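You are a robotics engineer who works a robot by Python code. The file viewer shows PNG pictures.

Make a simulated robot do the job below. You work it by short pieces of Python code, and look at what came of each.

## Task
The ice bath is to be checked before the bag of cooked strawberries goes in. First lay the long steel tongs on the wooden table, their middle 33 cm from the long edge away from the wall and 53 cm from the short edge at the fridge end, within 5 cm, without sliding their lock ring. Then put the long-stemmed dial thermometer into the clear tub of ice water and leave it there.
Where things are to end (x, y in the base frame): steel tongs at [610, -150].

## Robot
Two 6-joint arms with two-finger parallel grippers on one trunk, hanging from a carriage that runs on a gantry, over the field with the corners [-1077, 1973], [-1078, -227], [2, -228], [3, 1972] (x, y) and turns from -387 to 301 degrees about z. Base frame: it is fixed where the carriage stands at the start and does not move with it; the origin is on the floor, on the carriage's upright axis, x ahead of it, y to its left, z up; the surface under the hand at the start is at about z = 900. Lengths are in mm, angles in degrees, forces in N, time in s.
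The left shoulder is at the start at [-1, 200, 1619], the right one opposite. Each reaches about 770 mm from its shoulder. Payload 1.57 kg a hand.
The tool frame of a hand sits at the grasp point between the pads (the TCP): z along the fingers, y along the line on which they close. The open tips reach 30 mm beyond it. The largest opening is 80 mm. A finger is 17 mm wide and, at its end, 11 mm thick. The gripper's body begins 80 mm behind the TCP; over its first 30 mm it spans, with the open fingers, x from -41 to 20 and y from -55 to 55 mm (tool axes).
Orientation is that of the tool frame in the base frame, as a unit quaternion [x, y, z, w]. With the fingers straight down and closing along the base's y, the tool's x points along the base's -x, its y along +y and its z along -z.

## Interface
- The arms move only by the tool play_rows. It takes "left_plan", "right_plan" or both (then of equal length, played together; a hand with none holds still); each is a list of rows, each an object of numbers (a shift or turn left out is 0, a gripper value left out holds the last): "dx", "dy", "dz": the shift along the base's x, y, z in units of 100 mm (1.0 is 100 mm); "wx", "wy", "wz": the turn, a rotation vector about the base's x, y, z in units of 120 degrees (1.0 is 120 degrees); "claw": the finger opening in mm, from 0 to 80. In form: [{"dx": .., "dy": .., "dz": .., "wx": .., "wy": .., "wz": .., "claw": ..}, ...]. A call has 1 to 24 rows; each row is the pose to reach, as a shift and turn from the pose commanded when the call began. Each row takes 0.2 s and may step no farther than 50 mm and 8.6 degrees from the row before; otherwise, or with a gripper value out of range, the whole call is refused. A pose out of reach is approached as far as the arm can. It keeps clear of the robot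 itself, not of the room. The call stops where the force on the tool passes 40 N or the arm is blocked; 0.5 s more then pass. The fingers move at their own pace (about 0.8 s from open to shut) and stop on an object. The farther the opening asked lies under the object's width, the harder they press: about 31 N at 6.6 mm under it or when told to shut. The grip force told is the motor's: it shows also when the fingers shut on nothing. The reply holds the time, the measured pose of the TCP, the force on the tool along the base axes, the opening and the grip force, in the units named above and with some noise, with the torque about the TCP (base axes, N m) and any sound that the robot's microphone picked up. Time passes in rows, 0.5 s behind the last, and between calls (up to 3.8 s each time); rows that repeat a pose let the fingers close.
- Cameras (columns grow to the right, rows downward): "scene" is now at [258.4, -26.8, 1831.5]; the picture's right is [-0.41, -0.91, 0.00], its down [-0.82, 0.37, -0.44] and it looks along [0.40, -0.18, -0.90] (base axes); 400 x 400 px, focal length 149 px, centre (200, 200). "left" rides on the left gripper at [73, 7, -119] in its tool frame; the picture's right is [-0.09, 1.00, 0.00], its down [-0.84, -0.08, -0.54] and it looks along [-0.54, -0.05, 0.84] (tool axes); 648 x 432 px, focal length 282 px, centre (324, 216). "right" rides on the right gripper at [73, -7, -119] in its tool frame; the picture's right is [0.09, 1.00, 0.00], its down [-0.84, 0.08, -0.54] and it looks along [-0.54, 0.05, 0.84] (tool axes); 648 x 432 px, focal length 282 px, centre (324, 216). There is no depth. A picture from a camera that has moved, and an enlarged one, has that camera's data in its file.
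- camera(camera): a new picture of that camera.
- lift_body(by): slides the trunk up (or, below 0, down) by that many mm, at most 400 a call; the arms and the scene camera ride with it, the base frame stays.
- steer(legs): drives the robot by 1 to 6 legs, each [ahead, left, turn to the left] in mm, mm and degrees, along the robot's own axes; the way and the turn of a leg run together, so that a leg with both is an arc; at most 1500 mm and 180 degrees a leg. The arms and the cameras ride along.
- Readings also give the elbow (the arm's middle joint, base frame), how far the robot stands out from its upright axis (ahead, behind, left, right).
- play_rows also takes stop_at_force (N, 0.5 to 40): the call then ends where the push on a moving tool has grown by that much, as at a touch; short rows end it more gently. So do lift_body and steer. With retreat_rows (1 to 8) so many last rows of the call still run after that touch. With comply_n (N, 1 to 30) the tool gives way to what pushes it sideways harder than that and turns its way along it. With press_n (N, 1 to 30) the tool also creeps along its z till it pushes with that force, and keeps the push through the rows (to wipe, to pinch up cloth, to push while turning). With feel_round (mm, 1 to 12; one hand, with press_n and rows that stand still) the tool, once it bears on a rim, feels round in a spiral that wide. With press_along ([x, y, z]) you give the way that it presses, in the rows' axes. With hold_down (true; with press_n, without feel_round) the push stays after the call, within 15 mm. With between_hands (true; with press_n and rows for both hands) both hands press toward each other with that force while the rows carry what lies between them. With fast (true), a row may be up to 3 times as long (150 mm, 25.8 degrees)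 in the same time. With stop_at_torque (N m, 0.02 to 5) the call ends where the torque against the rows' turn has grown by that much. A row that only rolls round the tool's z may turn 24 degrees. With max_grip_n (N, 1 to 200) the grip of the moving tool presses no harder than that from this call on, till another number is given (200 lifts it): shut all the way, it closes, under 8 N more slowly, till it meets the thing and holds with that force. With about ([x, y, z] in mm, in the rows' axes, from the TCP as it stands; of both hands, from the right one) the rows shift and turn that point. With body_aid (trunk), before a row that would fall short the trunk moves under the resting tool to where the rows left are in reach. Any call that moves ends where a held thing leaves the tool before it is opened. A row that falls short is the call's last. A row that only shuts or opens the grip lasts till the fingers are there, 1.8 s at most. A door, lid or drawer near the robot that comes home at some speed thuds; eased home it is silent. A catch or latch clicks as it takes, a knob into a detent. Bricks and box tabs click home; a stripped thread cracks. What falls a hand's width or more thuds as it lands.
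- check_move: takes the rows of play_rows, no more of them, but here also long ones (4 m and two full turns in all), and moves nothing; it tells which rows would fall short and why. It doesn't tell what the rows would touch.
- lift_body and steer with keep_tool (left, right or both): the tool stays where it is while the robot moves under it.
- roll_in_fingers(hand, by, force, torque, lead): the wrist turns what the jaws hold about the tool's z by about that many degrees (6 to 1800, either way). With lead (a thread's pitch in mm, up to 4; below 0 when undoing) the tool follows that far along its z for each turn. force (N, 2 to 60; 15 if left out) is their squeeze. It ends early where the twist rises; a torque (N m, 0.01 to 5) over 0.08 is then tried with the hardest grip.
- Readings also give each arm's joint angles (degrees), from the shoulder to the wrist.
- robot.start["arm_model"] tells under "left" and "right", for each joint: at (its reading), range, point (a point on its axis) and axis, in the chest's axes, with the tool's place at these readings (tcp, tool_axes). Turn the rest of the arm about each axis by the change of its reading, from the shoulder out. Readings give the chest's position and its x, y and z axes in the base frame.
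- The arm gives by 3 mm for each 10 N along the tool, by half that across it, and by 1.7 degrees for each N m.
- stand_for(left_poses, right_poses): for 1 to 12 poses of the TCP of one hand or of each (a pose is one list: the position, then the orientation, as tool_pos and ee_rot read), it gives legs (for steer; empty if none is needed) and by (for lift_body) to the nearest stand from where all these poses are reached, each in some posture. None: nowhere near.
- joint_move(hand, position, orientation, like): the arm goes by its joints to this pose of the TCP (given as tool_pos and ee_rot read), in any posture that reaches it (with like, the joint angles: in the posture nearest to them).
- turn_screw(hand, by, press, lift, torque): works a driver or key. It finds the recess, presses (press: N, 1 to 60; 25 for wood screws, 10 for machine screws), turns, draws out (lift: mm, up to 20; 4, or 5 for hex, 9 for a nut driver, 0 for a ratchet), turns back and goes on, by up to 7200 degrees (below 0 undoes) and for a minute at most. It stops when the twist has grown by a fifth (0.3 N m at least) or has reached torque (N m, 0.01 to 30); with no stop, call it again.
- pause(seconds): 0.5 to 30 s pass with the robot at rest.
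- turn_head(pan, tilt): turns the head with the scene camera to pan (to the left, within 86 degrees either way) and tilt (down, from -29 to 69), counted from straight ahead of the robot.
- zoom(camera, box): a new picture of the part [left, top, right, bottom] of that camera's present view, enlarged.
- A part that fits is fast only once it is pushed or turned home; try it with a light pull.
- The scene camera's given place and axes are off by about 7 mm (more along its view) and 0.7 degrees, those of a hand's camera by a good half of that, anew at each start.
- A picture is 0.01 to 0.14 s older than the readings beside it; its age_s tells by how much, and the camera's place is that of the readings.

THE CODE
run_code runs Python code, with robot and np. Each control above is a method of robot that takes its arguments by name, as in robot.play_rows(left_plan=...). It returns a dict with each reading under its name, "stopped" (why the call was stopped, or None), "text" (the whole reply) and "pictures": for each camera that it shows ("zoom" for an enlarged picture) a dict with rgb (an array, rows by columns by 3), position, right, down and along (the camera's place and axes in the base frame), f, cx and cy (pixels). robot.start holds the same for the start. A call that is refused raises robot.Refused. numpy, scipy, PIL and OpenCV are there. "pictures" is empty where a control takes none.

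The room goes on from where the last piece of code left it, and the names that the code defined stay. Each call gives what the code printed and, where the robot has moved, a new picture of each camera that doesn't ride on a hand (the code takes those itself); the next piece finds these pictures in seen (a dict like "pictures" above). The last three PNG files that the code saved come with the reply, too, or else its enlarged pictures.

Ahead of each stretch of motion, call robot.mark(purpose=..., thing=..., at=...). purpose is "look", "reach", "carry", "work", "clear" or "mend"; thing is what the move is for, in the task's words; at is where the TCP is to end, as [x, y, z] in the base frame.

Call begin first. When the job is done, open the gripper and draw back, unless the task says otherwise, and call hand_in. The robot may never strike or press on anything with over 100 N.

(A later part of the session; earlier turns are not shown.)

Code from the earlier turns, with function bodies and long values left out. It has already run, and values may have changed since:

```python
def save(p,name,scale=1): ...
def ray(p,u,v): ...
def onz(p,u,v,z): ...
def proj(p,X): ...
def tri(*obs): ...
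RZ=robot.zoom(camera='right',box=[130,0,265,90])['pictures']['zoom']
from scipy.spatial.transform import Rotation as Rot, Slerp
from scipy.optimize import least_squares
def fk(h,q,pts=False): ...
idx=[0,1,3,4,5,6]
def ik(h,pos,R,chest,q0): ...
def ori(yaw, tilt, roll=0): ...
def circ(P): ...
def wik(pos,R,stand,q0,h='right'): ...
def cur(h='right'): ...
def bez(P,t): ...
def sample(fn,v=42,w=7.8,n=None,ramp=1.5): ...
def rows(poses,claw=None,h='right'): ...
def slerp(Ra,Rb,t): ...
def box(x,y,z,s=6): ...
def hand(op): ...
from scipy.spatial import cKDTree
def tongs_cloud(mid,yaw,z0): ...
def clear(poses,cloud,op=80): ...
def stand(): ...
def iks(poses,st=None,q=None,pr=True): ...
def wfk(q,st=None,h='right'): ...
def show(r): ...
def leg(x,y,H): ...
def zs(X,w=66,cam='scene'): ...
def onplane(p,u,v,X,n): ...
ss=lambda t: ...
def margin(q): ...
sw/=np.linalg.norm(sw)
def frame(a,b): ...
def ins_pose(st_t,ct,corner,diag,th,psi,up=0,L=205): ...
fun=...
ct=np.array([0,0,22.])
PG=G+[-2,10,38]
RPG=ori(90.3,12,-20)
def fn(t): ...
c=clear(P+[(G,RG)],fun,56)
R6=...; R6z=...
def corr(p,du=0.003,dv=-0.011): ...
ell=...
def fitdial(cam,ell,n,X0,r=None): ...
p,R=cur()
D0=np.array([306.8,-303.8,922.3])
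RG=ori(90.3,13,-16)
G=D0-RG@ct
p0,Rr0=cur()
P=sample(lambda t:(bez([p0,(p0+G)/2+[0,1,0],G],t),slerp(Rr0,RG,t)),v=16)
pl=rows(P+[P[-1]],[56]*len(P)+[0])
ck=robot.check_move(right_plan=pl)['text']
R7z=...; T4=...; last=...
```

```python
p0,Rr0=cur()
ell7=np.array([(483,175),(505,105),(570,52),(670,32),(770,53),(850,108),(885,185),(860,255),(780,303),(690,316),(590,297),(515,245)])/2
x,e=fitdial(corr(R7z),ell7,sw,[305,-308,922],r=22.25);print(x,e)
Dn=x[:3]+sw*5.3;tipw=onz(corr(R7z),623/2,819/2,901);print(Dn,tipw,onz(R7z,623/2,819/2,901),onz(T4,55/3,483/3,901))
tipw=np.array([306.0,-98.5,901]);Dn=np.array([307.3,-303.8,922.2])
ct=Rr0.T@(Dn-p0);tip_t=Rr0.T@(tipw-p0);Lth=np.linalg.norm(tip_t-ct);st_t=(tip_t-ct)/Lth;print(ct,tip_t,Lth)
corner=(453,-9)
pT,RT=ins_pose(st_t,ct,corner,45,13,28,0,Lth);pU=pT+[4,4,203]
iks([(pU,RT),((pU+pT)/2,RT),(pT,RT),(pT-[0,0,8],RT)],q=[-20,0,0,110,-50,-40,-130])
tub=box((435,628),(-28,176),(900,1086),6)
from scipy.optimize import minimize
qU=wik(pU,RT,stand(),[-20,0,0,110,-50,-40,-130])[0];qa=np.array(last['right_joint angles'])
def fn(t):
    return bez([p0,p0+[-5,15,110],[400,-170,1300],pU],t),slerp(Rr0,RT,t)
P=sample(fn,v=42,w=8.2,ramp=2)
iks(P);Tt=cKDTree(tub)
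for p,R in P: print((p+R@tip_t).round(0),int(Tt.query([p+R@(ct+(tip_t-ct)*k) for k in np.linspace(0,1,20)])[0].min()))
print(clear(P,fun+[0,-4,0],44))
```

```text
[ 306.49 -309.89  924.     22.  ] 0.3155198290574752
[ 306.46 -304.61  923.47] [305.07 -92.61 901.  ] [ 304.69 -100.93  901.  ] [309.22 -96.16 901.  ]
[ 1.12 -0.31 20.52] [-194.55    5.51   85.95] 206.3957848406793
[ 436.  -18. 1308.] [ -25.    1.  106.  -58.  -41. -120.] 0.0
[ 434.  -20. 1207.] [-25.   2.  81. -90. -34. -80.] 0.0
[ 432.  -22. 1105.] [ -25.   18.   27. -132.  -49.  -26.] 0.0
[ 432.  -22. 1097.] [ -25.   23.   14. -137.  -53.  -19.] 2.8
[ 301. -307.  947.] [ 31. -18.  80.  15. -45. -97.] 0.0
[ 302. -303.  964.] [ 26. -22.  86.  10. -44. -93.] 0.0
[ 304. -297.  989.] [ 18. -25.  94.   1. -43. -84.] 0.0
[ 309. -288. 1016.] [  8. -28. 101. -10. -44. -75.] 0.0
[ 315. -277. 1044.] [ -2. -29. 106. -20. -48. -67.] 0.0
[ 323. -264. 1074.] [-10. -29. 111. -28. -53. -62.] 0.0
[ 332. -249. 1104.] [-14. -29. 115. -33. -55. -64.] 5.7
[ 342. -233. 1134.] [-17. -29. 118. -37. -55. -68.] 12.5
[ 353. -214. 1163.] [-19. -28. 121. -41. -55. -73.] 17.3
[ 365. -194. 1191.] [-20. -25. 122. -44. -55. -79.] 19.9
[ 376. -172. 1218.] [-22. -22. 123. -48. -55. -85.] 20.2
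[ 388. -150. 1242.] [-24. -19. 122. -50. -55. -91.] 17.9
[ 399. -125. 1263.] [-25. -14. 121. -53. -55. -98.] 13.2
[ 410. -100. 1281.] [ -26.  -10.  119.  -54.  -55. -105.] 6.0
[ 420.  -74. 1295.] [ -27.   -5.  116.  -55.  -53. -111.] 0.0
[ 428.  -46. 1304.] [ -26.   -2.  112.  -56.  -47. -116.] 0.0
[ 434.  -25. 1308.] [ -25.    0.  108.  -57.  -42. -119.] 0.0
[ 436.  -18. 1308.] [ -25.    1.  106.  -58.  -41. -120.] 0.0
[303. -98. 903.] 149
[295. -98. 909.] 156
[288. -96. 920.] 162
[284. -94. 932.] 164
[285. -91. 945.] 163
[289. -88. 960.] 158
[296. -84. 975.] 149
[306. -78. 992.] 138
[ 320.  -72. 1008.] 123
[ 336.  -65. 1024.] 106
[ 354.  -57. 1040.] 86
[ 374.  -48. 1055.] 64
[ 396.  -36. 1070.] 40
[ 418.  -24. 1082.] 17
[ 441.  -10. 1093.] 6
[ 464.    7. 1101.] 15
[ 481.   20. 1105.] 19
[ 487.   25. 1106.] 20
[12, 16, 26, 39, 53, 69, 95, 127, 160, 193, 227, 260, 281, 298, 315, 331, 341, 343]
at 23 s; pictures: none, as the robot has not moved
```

```python
pT,RT=ins_pose(st_t,ct,corner,45,13,35,0,Lth)
pU,RU=ins_pose(st_t,ct,corner,45,13,33,205,Lth);pU=pU+[3,3,0]
qU=iks([(pU,RU)],q=[-20,0,0,110,-50,-40,-130])
iks([(pU+(pT-pU)*t,slerp(RU,RT,t)) for t in (.25,.5,.75,1,1.04)],q=qU)
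off=p0-wfk(qa)[0]
def mk(b):
    def fn(t):
        q=qa+(qU-qa)*t;q[idx]+=np.array(b)*4*t*(1-t)
        p,R=wfk(q);return p+(1-t)*off,R
    return fn
ks=np.linspace(0,1,8)[:,None]
def cost(b):
    f=mk(b);T=np.linspace(0,1,25);D=[f(t) for t in T]
    ps=np.array([d[0] for d in D]);tp=np.array([p+R@tip_t for p,R in D])
    c=np.linalg.norm(np.diff(ps,axis=0),axis=1).sum()+.3*np.linalg.norm(np.diff(tp,axis=0),axis=1).sum()
    c+=3*sum(np.degrees(Rot.from_matrix(b_[1]@a_[1].T).magnitude()) for a_,b_ in zip(D[:-1],D[1:]))
    dd=np.linalg.norm(np.maximum(0,np.c_[432-tp[:,0],-30-tp[:,1],tp[:,2]-1085]),axis=1)-np.maximum(0,np.min(np.c_[tp[:,0]-432,tp[:,1]+30,1085-tp[:,2]],axis=1))
    c+=(np.maximum(0,22-dd)**2).sum()+(np.maximum(0,901+120*T-tp[:,2])**2).sum()
    j5=qa[5]+(qU[5]-qa[5])*T+b[4]*4*T*(1-T);c+=5*(np.maximum(0,-52-j5)**2).sum()
    return c
r=minimize(cost,np.zeros(6),method='BFGS',options=dict(maxiter=40,eps=1e-3));print(r.x,r.fun)
P=sample(mk(r.x),v=42,w=8.0,ramp=2)
iks(P)
for p,R in P: print((p+R@tip_t).round(0),int(Tt.query([p+R@(ct+(tip_t-ct)*k) for k in np.linspace(0,1,20)])[0].min()))
print(clear(P,fun+[0,-4,0],44))
pl=rows(P);print(robot.check_move(right_plan=pl)['text'])
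```

```text
[ 436.  -21. 1310.] [ -21.   -1.  109.  -49.  -34. -130.] 0.0
[ 435.  -22. 1259.] [ -21.   -2.   97.  -66.  -27. -110.] 0.0
[ 434.  -23. 1208.] [-21.  -1.  83. -92. -23. -81.] 0.0
[ 434.  -23. 1156.] [ -20.    3.   65. -123.  -27.  -48.] 0.0
[ 433.  -24. 1105.] [ -20.   13.   35. -146.  -41.  -21.] 0.0
[ 433.  -24. 1097.] [ -20.   18.   23. -150.  -47.  -15.] 0.0
[ 37.81 -23.76  30.35  54.21  -9.02 -67.62] 1200.9648158779828
[ 303. -306.  947.] [  34.  -18.   80.   18.  -46. -102.] 0.0
[ 307. -303.  964.] [  37.  -20.   84.   23.  -46. -111.] 0.0
[ 313. -300.  988.] [  40.  -23.   90.   28.  -47. -122.] 0.0
[ 320. -298. 1012.] [  42.  -26.   96.   32.  -47. -132.] 0.0
[ 327. -296. 1036.] [  44.  -28.  101.   36.  -48. -141.] 0.0
[ 334. -296. 1060.] [  46.  -30.  105.   39.  -48. -150.] 0.0
[ 341. -296. 1083.] [  47.  -31.  109.   41.  -48. -157.] 0.0
[ 347. -296. 1104.] [  47.  -32.  113.   42.  -49. -164.] 0.0
[ 353. -296. 1124.] [  47.  -33.  117.   42.  -49. -170.] 0.0
[ 359. -295. 1141.] [  44.  -34.  120.   39.  -47. -172.] 2.9
[ 367. -294. 1156.] [  40.  -33.  123.   34.  -46. -172.] 6.0
[ 375. -291. 1167.] [  36.  -33.  125.   28.  -45. -172.] 7.8
[ 387. -286. 1175.] [  32.  -31.  126.   22.  -45. -172.] 8.2
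[ 402. -277. 1182.] [  27.  -28.  126.   16.  -45. -172.] 6.7
[ 423. -260. 1191.] [  22.  -24.  125.   10.  -44. -172.] 2.7
[ 444. -230. 1205.] [  15.  -20.  122.    0.  -42. -168.] 0.0
[ 458. -196. 1221.] [   7.  -16.  120.  -10.  -41. -160.] 0.0
[ 465. -160. 1238.] [   0.  -12.  117.  -20.  -39. -153.] 0.0
[ 465. -124. 1256.] [  -6.   -9.  115.  -28.  -38. -147.] 0.0
[ 460.  -89. 1274.] [ -11.   -6.  113.  -35.  -36. -141.] 0.0
[ 450.  -54. 1292.] [ -17.   -3.  111.  -42.  -35. -135.] 0.0
[ 440.  -29. 1306.] [ -20.   -2.  109.  -47.  -34. -131.] 0.0
[ 436.  -21. 1310.] [ -21.   -1.  109.  -49.  -34. -130.] 0.0
[303. -97. 909.] 148
[296. -93. 931.] 153
[288. -91. 955.] 160
[282. -92. 974.] 165
[278. -95. 989.] 170
[ 276. -100. 1000.] 174
[ 276. -108. 1007.] 178
[ 277. -118. 1010.] 181
[ 280. -131. 1011.] 185
[ 286. -145. 1010.] 189
[ 293. -162. 1006.] 195
[ 303. -179. 1001.] 200
[ 318. -197.  995.] 205
[ 340. -212.  990.] 206
[ 372. -217.  989.] 198
[ 411. -204.  997.] 177
[ 442. -177. 1010.] 149
[ 466. -143. 1026.] 114
[ 481. -104. 1045.] 75
[ 489.  -62. 1065.] 34
[ 491.  -19. 1086.] 3
[ 487.   13. 1103.] 16
[ 486.   24. 1108.] 22
[11, 13, 22, 30, 35, 40, 57, 78, 96, 113, 128, 141, 152, 162, 178, 206, 228, 246, 268, 292, 316, 334, 340]
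right hand would fall short: row 10, 11, 12, 13, 14, 15 (row 10: joint 6 at its end (1 is at the shoulder); short by 18.0 mm and 8.0 degrees; another posture of the arm reaches the last pose; with body_aid the robot looks for a place from which the rows are in reach)
at 23 s; pictures: scene
```

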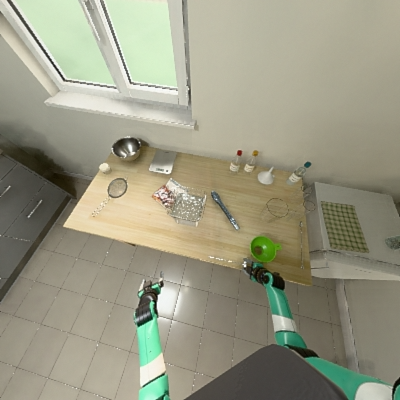

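```python
def mk2(b,c2,ex=1.0):
    def fn(t):
        az=np.radians(40+20*t);axv=np.array([np.sin(az),-np.cos(az),0])
        return bez([p0,p0+[0,15,110],c2,pU],t),Rot.from_rotvec(axv*np.radians(b)*np.sin(np.pi*t)**1.5).as_matrix()@slerp(Rr0,RU,1-(1-t)**ex)
    return fn
for b,c2,ex in ((11,[405,-150,1335],1),(8,[410,-150,1335],1.15),(6,[420,-140,1335],1.25),(10,[420,-140,1335],1.1)):
    f=mk2(b,c2,ex);P=sample(f,v=42,w=8.1,ramp=2);q=qa;ms=[]
    for p,R in P:
        q,e=wik(p,R,stand(),q);ms.append(round(q[5]+55-e))
    Dd=[f(t) for t in np.linspace(0,1,100)]
    print(b,c2,ex,len(P),ms,'tip clear',Tt.query([p+R@tip_t for p,R in Dd])[0].min().round(),'min z',min((p+R@tip_t)[2] for p,R in Dd).round(1),clear(P[:5],fun+[0,-4,0],44))
```

```text
11 [405, -150, 1335] 1 19 [10, 12, 16, 18, 19, 17, 13, 8, 4, 2, 0, 1, 2, 4, 6, 10, 15, 19, 21] tip clear 18.0 min z 901.0 [12, 15, 26, 36, 50]
8 [410, -150, 1335] 1.15 19 [10, 13, 16, 18, 19, 17, 13, 9, 5, 3, 2, 3, 4, 6, 9, 12, 16, 19, 21] tip clear 11.0 min z 901.0 [12, 15, 25, 32, 45]
6 [420, -140, 1335] 1.25 19 [10, 13, 16, 18, 19, 17, 13, 9, 6, 4, 3, 4, 5, 8, 10, 13, 17, 20, 21] tip clear 5.0 min z 901.0 [12, 15, 23, 30, 44]
10 [420, -140, 1335] 1.1 19 [10, 13, 16, 19, 20, 18, 14, 10, 6, 4, 3, 4, 5, 7, 9, 12, 16, 19, 21] tip clear 11.0 min z 901.0 [12, 15, 25, 34, 46]
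at 23 s; pictures: none, as the robot has not moved
```

```python
pU=pU+[0,0,3]
f=mk2(13,[405,-142,1340],1.04);P=sample(f,v=42,w=8.1,ramp=2);q=qa;ms=[]
for p,R in P:
    q,e=wik(p,R,stand(),q);ms.append(round(q[5]+55-e))
Dd=[f(t) for t in np.linspace(0,1,100)];tc=Tt.query([p+R@tip_t for p,R in Dd])[0].min()
pl=rows(P);ck=robot.check_move(right_plan=pl)['text'];print(ms,tc,ck)
if tc>15 and min(ms)>=1 and 'every row' in ck:
    robot.mark(purpose='carry',thing='dial thermometer',at=pT.tolist())
    last=robot.play_rows(right_plan=pl);print(last['text'])
    R8=robot.camera(camera='right')['pictures']['right'];save(R8,'R8.png',2)
    p,R=cur();print('tip',p+R@tip_t)
    R8z=zs([500,40,1084],240,'right');save(R8z,'R8z.png',2)
    T5=zs([480,20,1170],90);save(T5,'T5.png',3)
```

```text
[10, 13, 16, 20, 22, 20, 15, 10, 6, 3, 2, 2, 3, 5, 7, 10, 14, 19, 20] 20.330302816450494 every row is in reach
clock: 26.9
left_tool_pos: [132.7, 149.0, 978.0]
left_ee_rot: [-0.306, 0.919, 0.079, 0.235]
left_force: [0.4, -0.4, -0.1]
left_moment: [0.01, 0.01, -0.02]
left_opening: 80.1
left_grasp_force: 0.0
left_joint angles: [0.0, -5.0, 0.0, 73.8, -0.1, -40.2, 0.0]
left_elbow: [-120.1, -37.8, 1290.8]
right_tool_pos: [434.4, -21.7, 1313.2]
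right_ee_rot: [0.718, 0.184, 0.636, -0.216]
right_force: [-0.1, -0.3, 0.3]
right_moment: [-0.01, -0.01, -0.01]
right_opening: 43.6
right_grasp_force: 18.5
right_joint angles: [-21.9, -1.9, 0.0, 110.7, -48.3, -35.2, -130.3]
right_elbow: [127.2, -341.7, 1288.9]
right joints allow a turn about the tool's z of: [300.0, -40.0]
trunk travel left (down, up): [-595.0, 41.0]
robot x, y, heading: [-7.5, -205.0, 37.0]
stands out: [494.0, 94.0, 263.0, 282.0]
chest position: [-4.9, -203.5, 1596.2]
chest axes: [[0.7997, 0.6004, 0.0], [-0.6004, 0.7997, 0.0], [0.0, 0.0, 1.0]]
head pan, tilt: [-24.2, 64.0]
tip [ 484.92   22.47 1111.3 ]
at 27 s; pictures: scene, R8.png, R8z.png, T5.png
```

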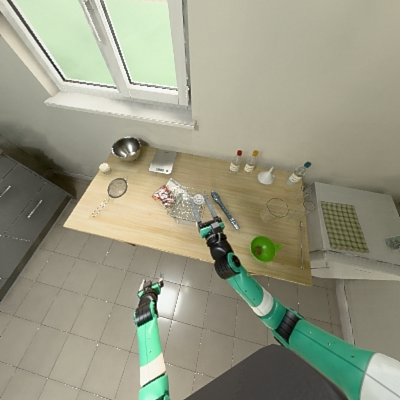

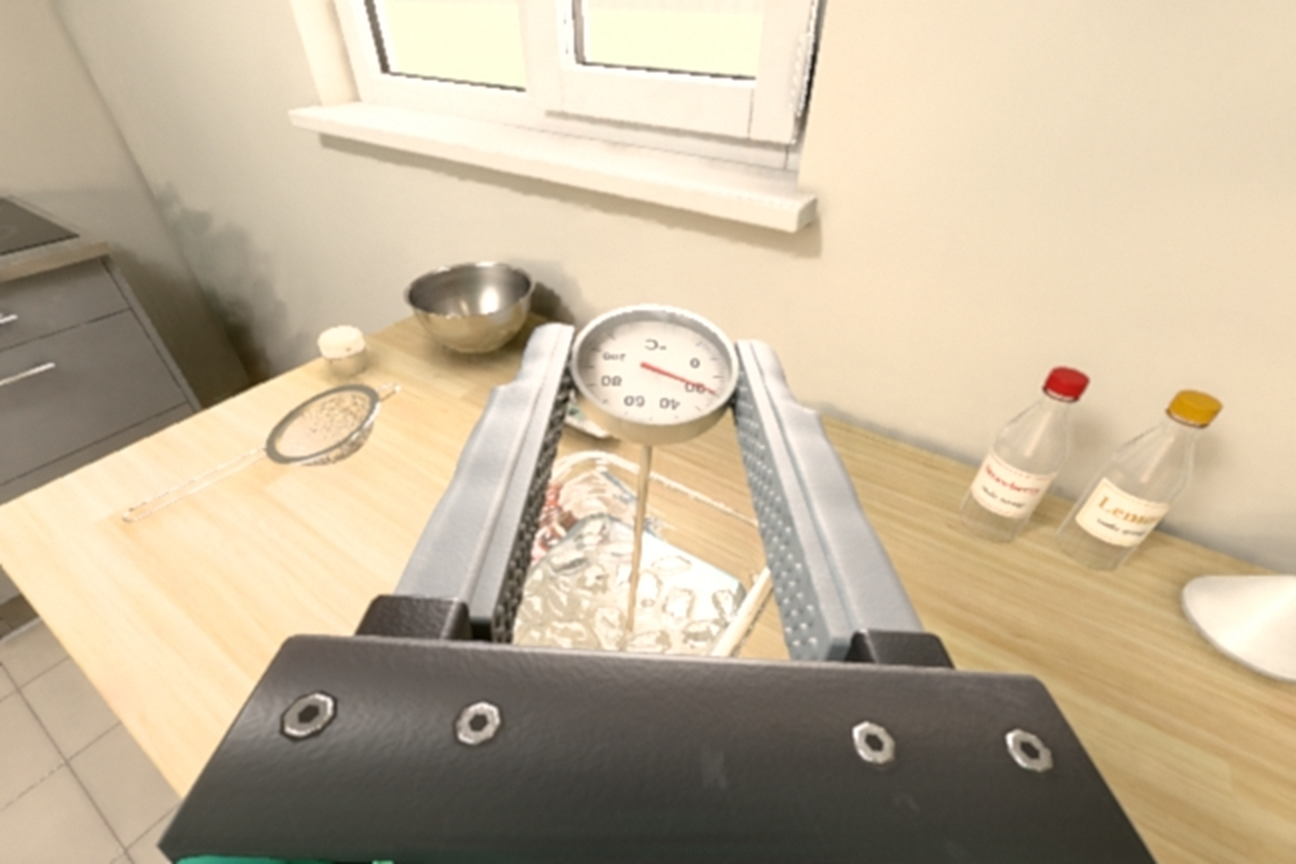

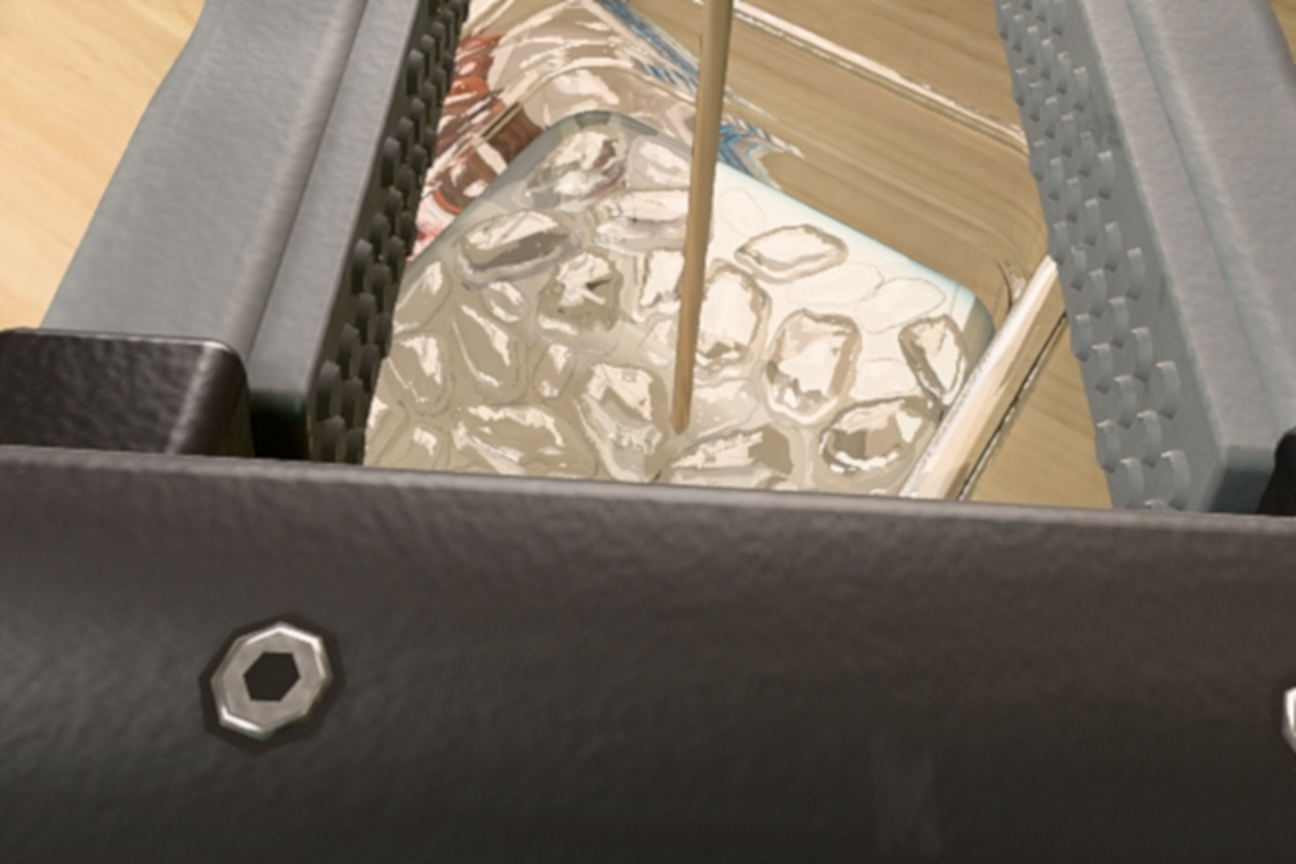

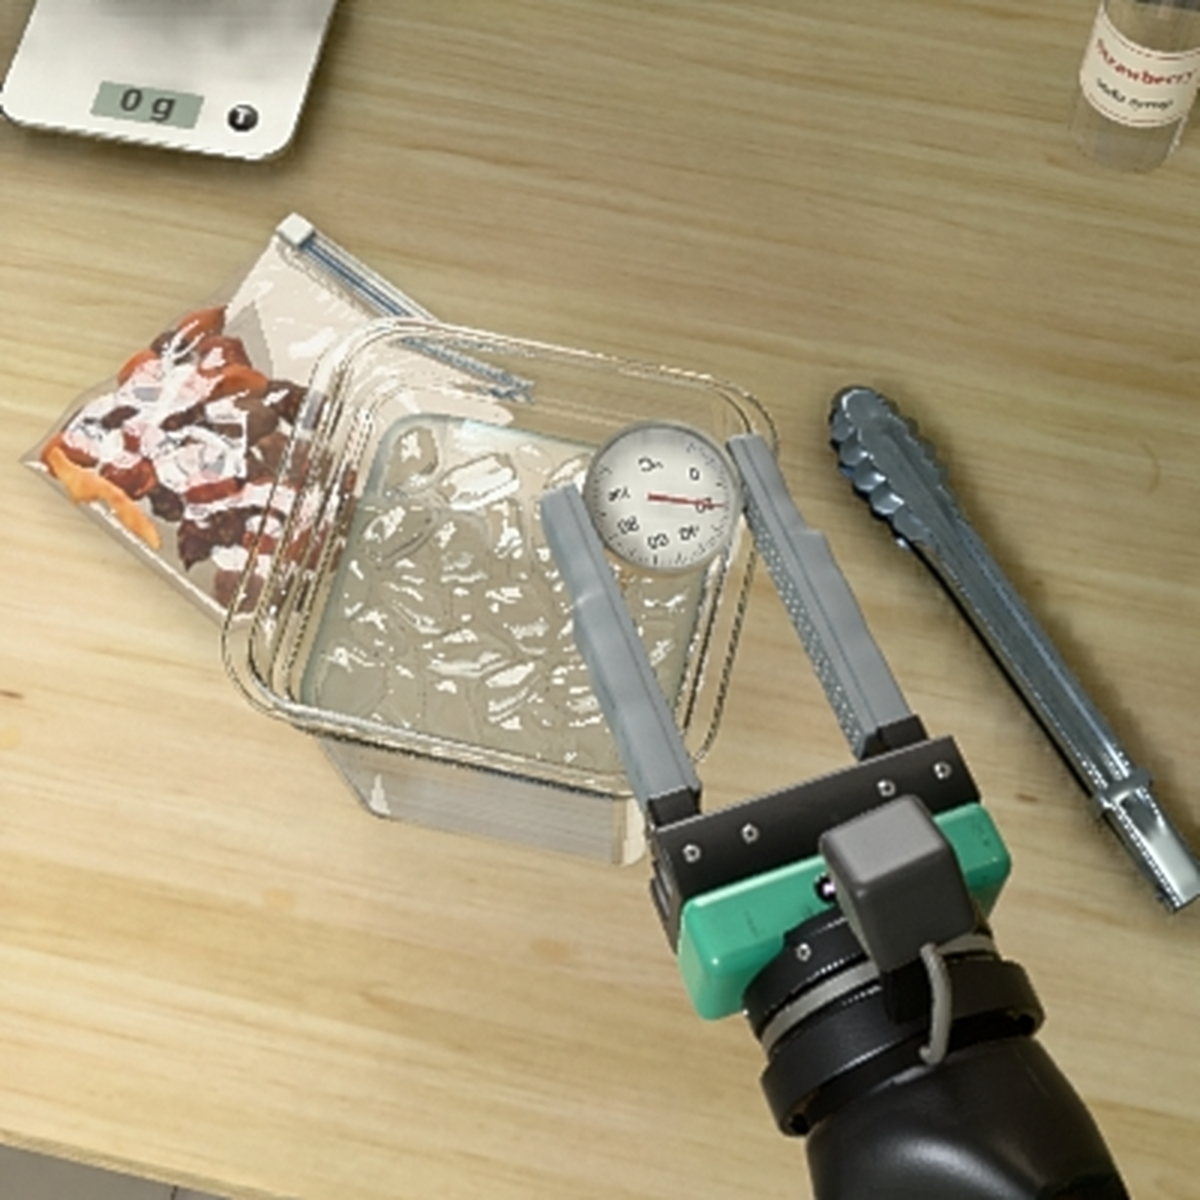

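```python
p0,Rr0=cur()
def tip_from(cam,u,v,p,R):
    o,d=ray(cam,u,v);c=p+R@ct;b=(o-c)@d;t=-b+np.sqrt(b*b-((o-c)@(o-c)-Lth**2));return o+d*t
tw=tip_from(corr(R8z,.002,-.005),679/2,434/2,p0,Rr0);print(tw)
tip_t=Rr0.T@(tw-p0);st_t=(tip_t-ct)/Lth
pT,RT=ins_pose(st_t,ct,corner,45,13,35,0,Lth);pB=pT+[5,5,17]
P=sample(lambda t:(bez([p0,(p0+pB)/2+[2,2,0],pB],t),slerp(Rr0,RT,t)),v=17,ramp=2)
pl=rows(P);ck=robot.check_move(right_plan=pl)['text'];print(ck,len(pl),pB+RT@tip_t)
if 'every row' in ck:
    robot.mark(purpose='carry',thing='dial thermometer',at=pT.tolist())
    last=robot.play_rows(right_plan=pl);print(last['text'])
    p,R=cur();print('tip',p+R@tip_t,'dial',p+R@ct)
    R9z=zs([455,-8,1088],240,'right');save(R9z,'R9z.png',2)
    L9=robot.zoom(camera='left',box=[0,216,324,432])['pictures']['zoom'];save(L9,'L9.png',2)
    T6=zs([480,20,1084],50);save(T6,'T6.png',3)
```

```text
[ 487.26   23.45 1111.87]
every row is in reach 14 [487.55  25.55 920.  ]
clock: 30.2
left_tool_pos: [132.7, 149.0, 978.0]
left_ee_rot: [-0.306, 0.919, 0.078, 0.235]
left_force: [1.4, -0.2, -0.5]
left_moment: [0.0, -0.04, 0.02]
left_opening: 80.1
left_grasp_force: 0.0
left_joint angles: [0.0, -5.0, 0.0, 73.8, 0.0, -40.2, 0.0]
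left_elbow: [-120.1, -37.8, 1290.8]
right_tool_pos: [439.1, -19.0, 1121.8]
right_ee_rot: [0.718, 0.202, 0.627, -0.224]
right_force: [0.1, -0.2, -1.0]
right_moment: [0.03, 0.03, 0.01]
right_opening: 43.6
right_grasp_force: 18.5
right_joint angles: [-19.6, 7.8, 0.0, 50.4, -137.7, -32.0, -31.3]
right_elbow: [156.7, -301.7, 1298.9]
right joints allow a turn about the tool's z of: [200.0, -140.0]
trunk travel left (down, up): [-595.0, 41.0]
robot x, y, heading: [-7.5, -205.0, 37.0]
stands out: [497.0, 94.0, 263.0, 280.0]
chest position: [-4.9, -203.5, 1596.2]
chest axes: [[0.7997, 0.6004, 0.0], [-0.6004, 0.7997, 0.0], [0.0, 0.0, 1.0]]
head pan, tilt: [-24.2, 64.0]
tip [488.54  25.22 919.4 ] dial [ 455.69   -6.94 1120.61]
at 30 s; pictures: scene, R9z.png, L9.png, T6.png
```

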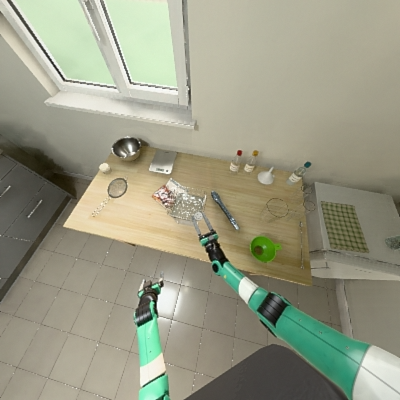

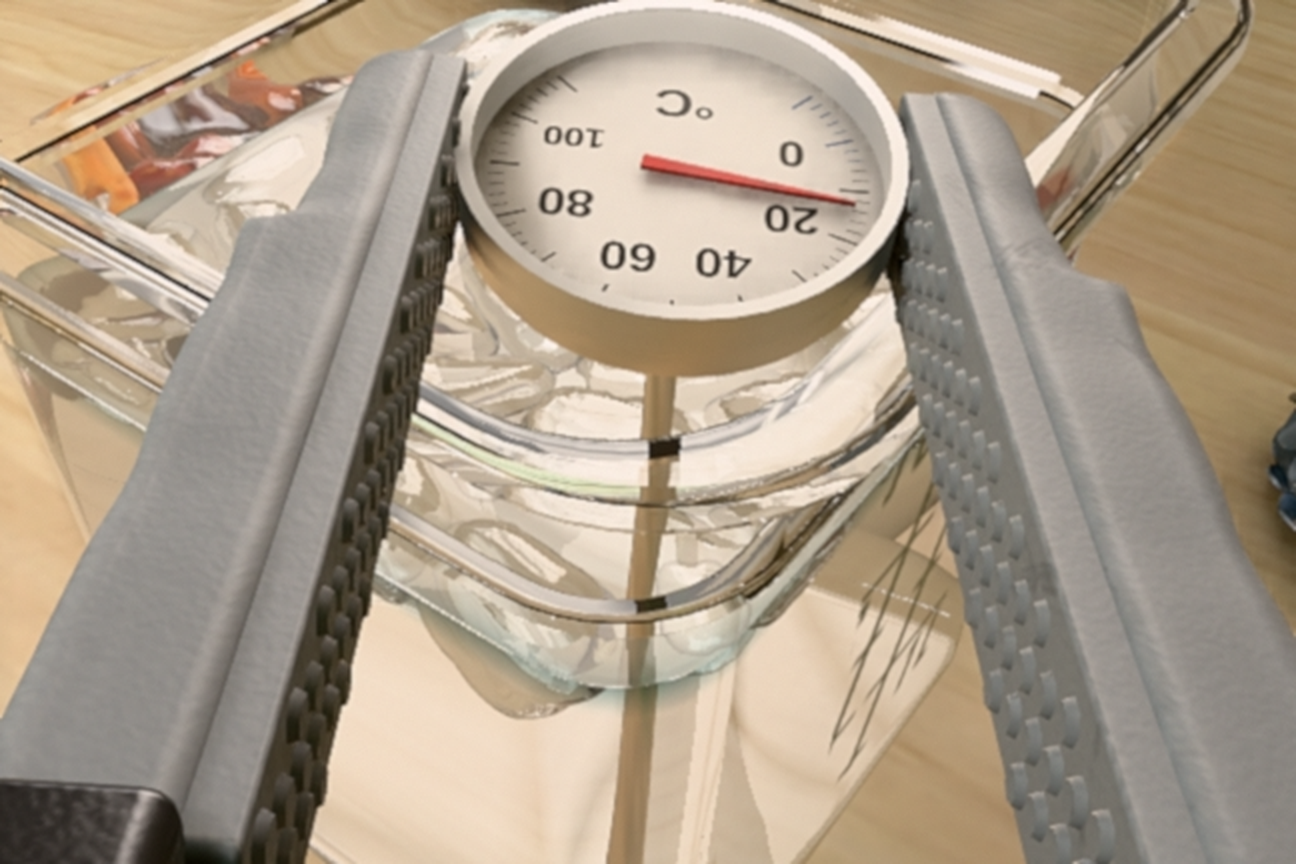

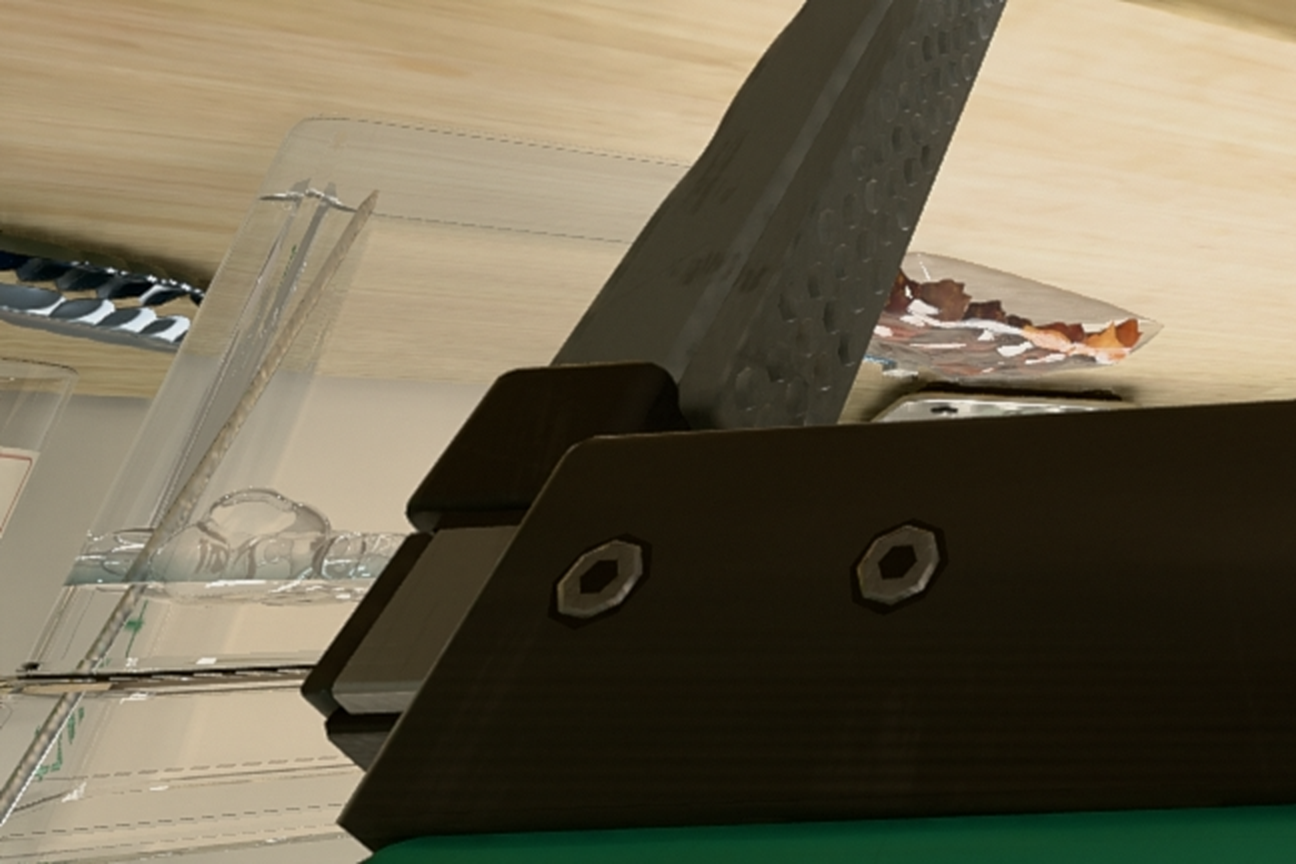

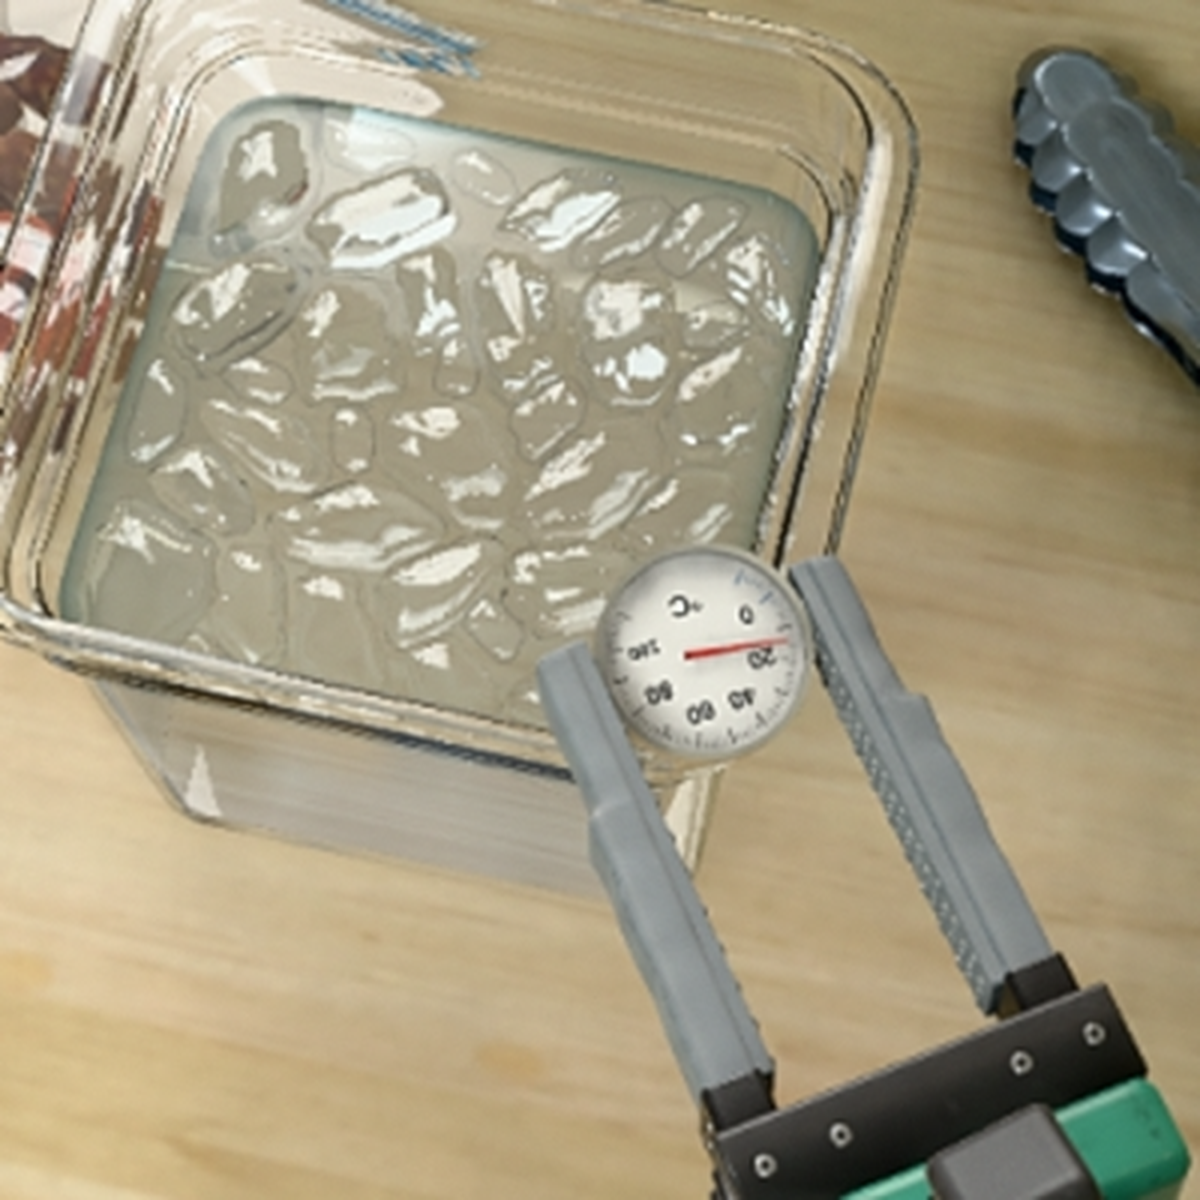

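```python
p0,Rr0=cur();c9=corr(R9z,.003,-.009)
for u,v in [(0,160),(200,283),(425,392),(500,422),(580,438),(660,440),(740,422),(820,372),(880,305),(1120,90)]:
    print(onz(c9,u/2,v/2,1083))
print('outer',onz(c9,660/2,503/2,1083))
d=p0+Rr0@ct;s=Rr0@st_t;print('stem at rim',d+s*(1083-d[2])/s[2],2*proj(c9,d+s*(1083-d[2])/s[2]))
print('tip by left',onplane(L9,376/2,191/2,p0+Rr0@tip_t,[1,0,0]),'tub foot',onplane(L9,400/2,122/2,[459,0,0],[1,0,0]))
R9=robot.camera(camera='right')['pictures']['right'];save(R9,'R9.png',2);print(2*proj(corr(R9,.002,-.005),p0+Rr0@tip_t))
```

```text
[ 446.96  104.26 1083.  ]
[ 444.8    58.66 1083.  ]
[ 446.69   20.36 1083.  ]
[ 448.1     9.59 1083.  ]
[ 451.67    0.25 1083.  ]
[ 457.08   -7.51 1083.  ]
[ 465.39  -13.37 1083.  ]
[ 479.05  -16.31 1083.  ]
[ 495.4   -15.65 1083.  ]
[ 567.72  -19.05 1083.  ]
outer [ 448.74  -13.54 1083.  ]
stem at rim [ 461.83   -0.92 1083.  ] [638.87 396.06]
tip by left [488.54  20.48 911.84] tub foot [459.    24.16 897.86]
[625.97 626.61]
at 30 s; pictures: R9.png
```

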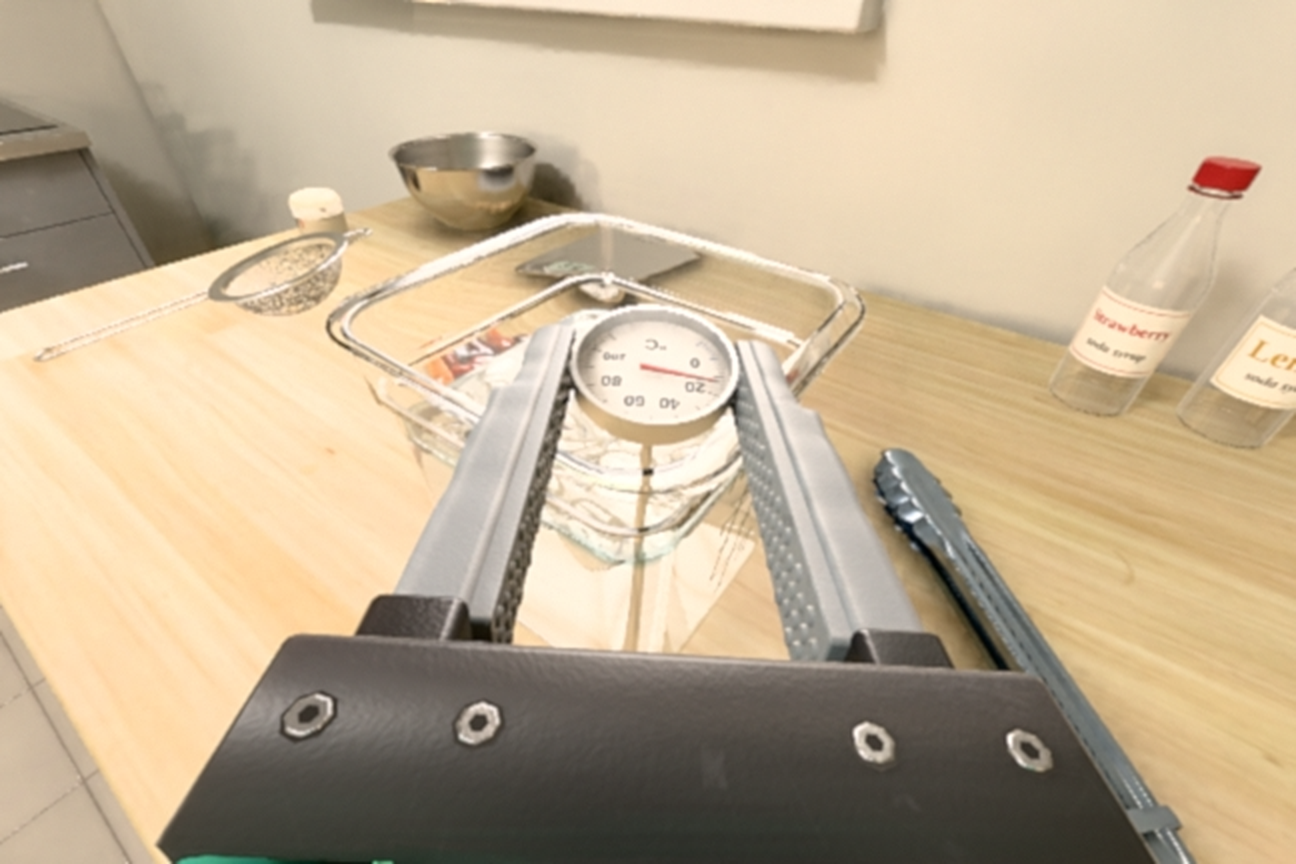

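```python
pl=[dict(dx=0.002*k/7,dy=0.004*k/7,dz=-0.195*k/7) for k in range(1,8)]
print(robot.check_move(right_plan=pl)['text'])
last=robot.play_rows(right_plan=pl,stop_at_force=2.0);print(last['text'])
p,R=cur();print('tip',p+R@tip_t,'dial',p+R@ct)
R10z=zs([455,-8,1088],240,'right');save(R10z,'R10z.png',2)
L10=robot.zoom(camera='left',box=[0,216,324,432])['pictures']['zoom'];save(L10,'L10.png',2)
```

```text
every row is in reach
clock: 32.3
left_tool_pos: [132.8, 149.1, 978.0]
left_ee_rot: [-0.306, 0.919, 0.078, 0.235]
left_force: [-0.8, 0.8, -0.1]
left_moment: [-0.02, -0.04, 0.02]
left_opening: 80.1
left_grasp_force: 0.0
left_joint angles: [0.0, -5.0, 0.0, 73.9, 0.0, -40.2, 0.0]
left_elbow: [-120.1, -37.8, 1290.8]
right_tool_pos: [440.6, -19.2, 1106.8]
right_ee_rot: [0.718, 0.202, 0.627, -0.225]
right_force: [0.4, 1.4, -0.2]
right_moment: [0.03, -0.04, 0.0]
right_opening: 43.6
right_grasp_force: 19.1
right_joint angles: [-19.5, 11.8, 0.0, 39.4, -144.3, -37.5, -23.3]
right_elbow: [169.3, -283.6, 1304.2]
right joints allow a turn about the tool's z of: [190.0, -150.0]
trunk travel left (down, up): [-595.0, 41.0]
robot x, y, heading: [-7.5, -205.0, 37.0]
stands out: [497.0, 94.0, 263.0, 280.0]
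chest position: [-4.9, -203.5, 1596.1]
chest axes: [[0.7997, 0.6004, 0.0], [-0.6004, 0.7997, 0.0], [0.0, 0.0, 1.0]]
head pan, tilt: [-24.2, 64.0]
stopped in row 7 (right hand): the force on the tool changed by as much as was asked; the commanded pose now lies on the row's line, as far along as the tool got
tip [489.91  25.38 904.44] dial [ 457.18   -7.11 1105.62]
at 32 s; pictures: scene, R10z.png, L10.png
```

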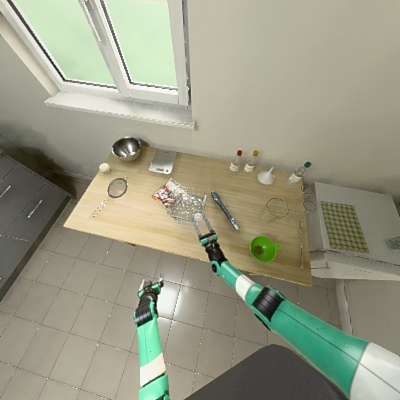

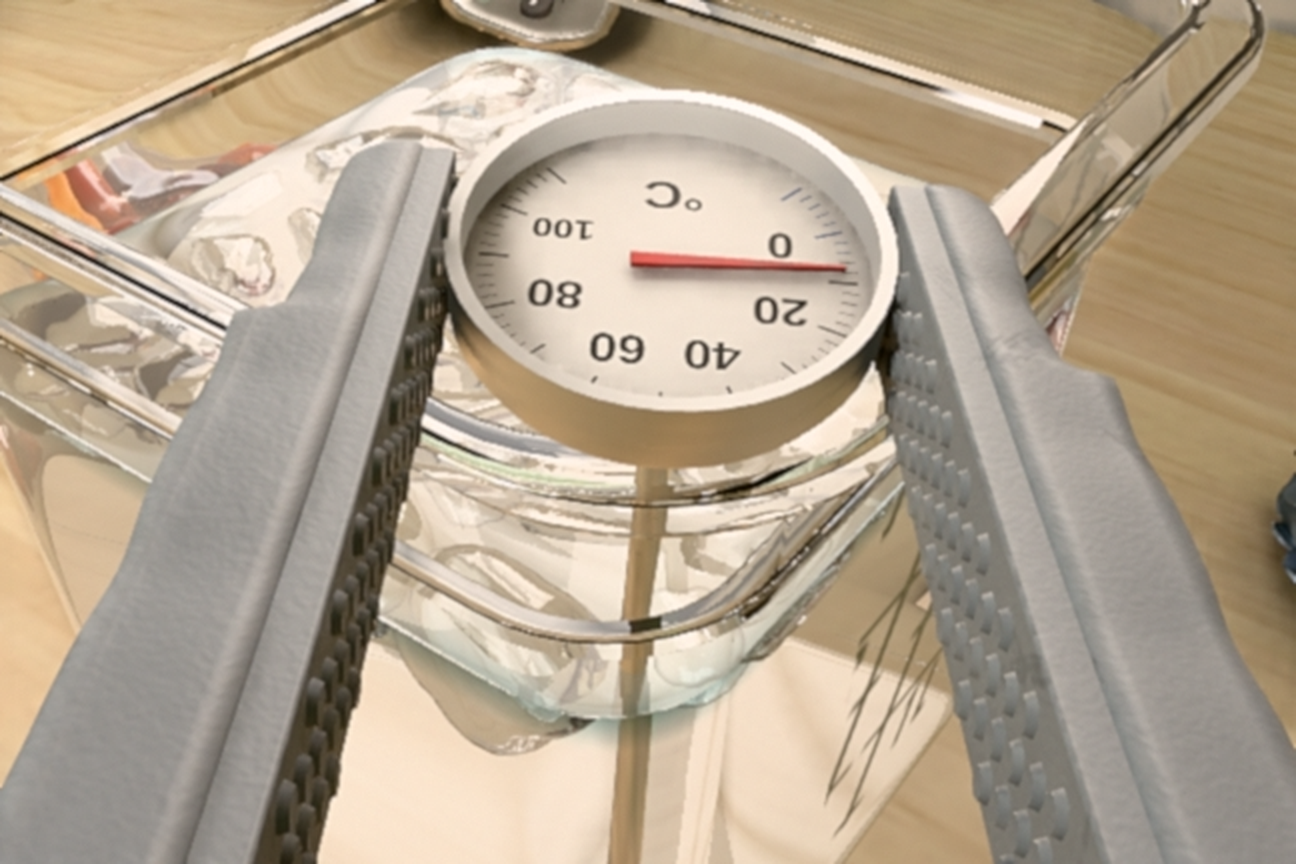

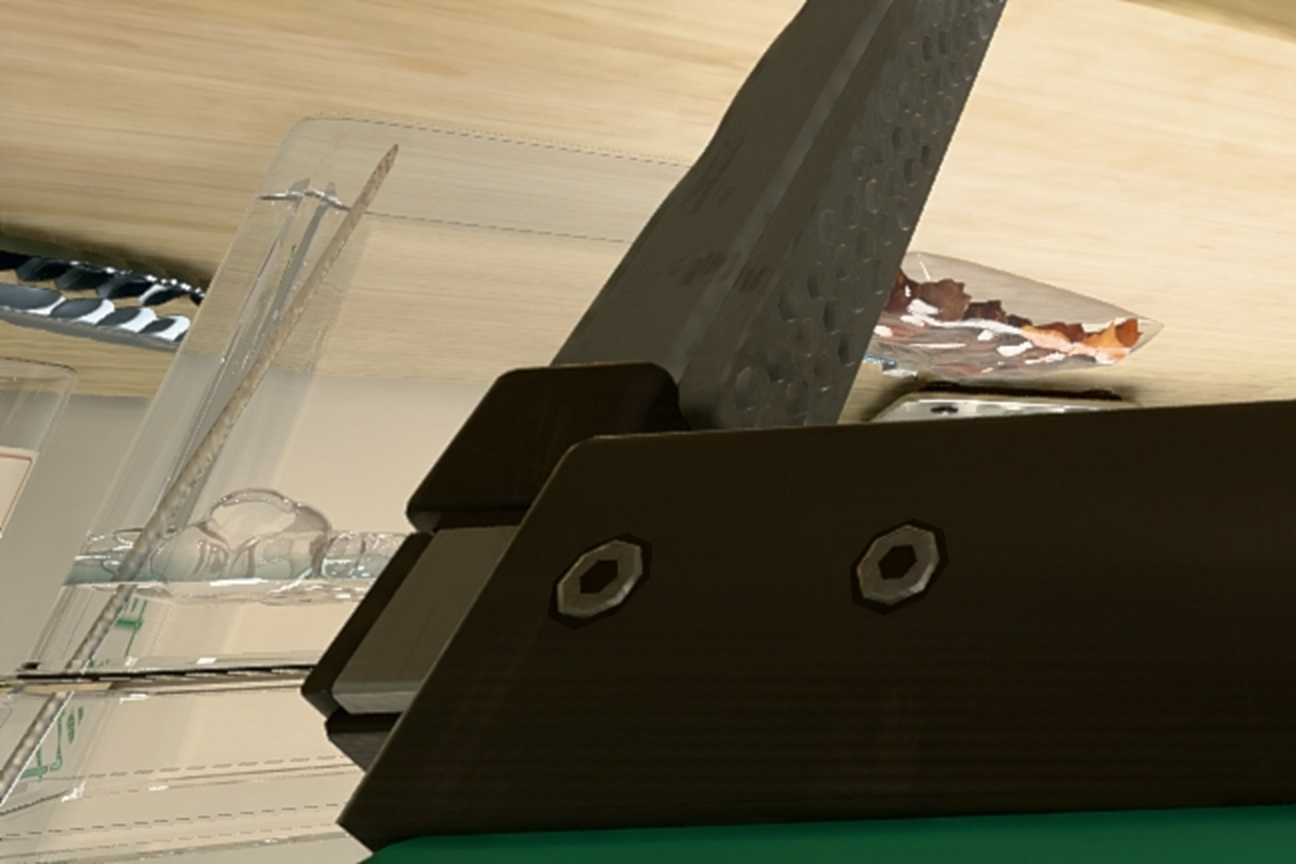

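```python
p0,Rr0=cur();Eend=p0-Rr0[:,2]*85+[0,0,55]
robot.mark(purpose='clear',thing='dial thermometer',at=Eend.tolist())
last=robot.play_rows(right_plan=[dict(claw=64)]);print(last['text'])
R11z=zs([455,-8,1088],240,'right');save(R11z,'R11z.png',2)
L11=robot.zoom(camera='left',box=[0,216,324,432])['pictures']['zoom'];save(L11,'L11.png',2)
```

```text
clock: 32.8
left_tool_pos: [132.8, 149.1, 978.0]
left_ee_rot: [-0.306, 0.919, 0.078, 0.235]
left_force: [-0.7, 1.3, -0.1]
left_mean force: [-0.41, 0.16, -0.22]
left_moment: [0.0, -0.03, -0.03]
left_opening: 80.1
left_grasp_force: 0.1
left_joint angles: [0.0, -5.0, 0.0, 73.9, 0.0, -40.2, 0.0]
left_elbow: [-120.1, -37.8, 1290.8]
right_tool_pos: [440.5, -19.4, 1106.7]
right_ee_rot: [0.718, 0.202, 0.627, -0.225]
right_force: [-0.5, -0.3, 0.5]
right_mean force: [-0.19, 0.02, 0.12]
right_moment: [0.02, 0.0, 0.03]
right_opening: 63.6
right_grasp_force: 0.1
right_joint angles: [-19.5, 11.8, 0.0, 39.3, -144.3, -37.5, -23.2]
right_elbow: [169.3, -283.6, 1304.2]
right joints allow a turn about the tool's z of: [190.0, -150.0]
trunk travel left (down, up): [-595.0, 41.0]
robot x, y, heading: [-7.5, -205.0, 37.0]
stands out: [498.0, 94.0, 263.0, 280.0]
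chest position: [-4.9, -203.5, 1596.2]
chest axes: [[0.7997, 0.6004, 0.0], [-0.6004, 0.7997, 0.0], [0.0, 0.0, 1.0]]
head pan, tilt: [-24.2, 64.0]
at 34 s; pictures: scene, R11z.png, L11.png
```

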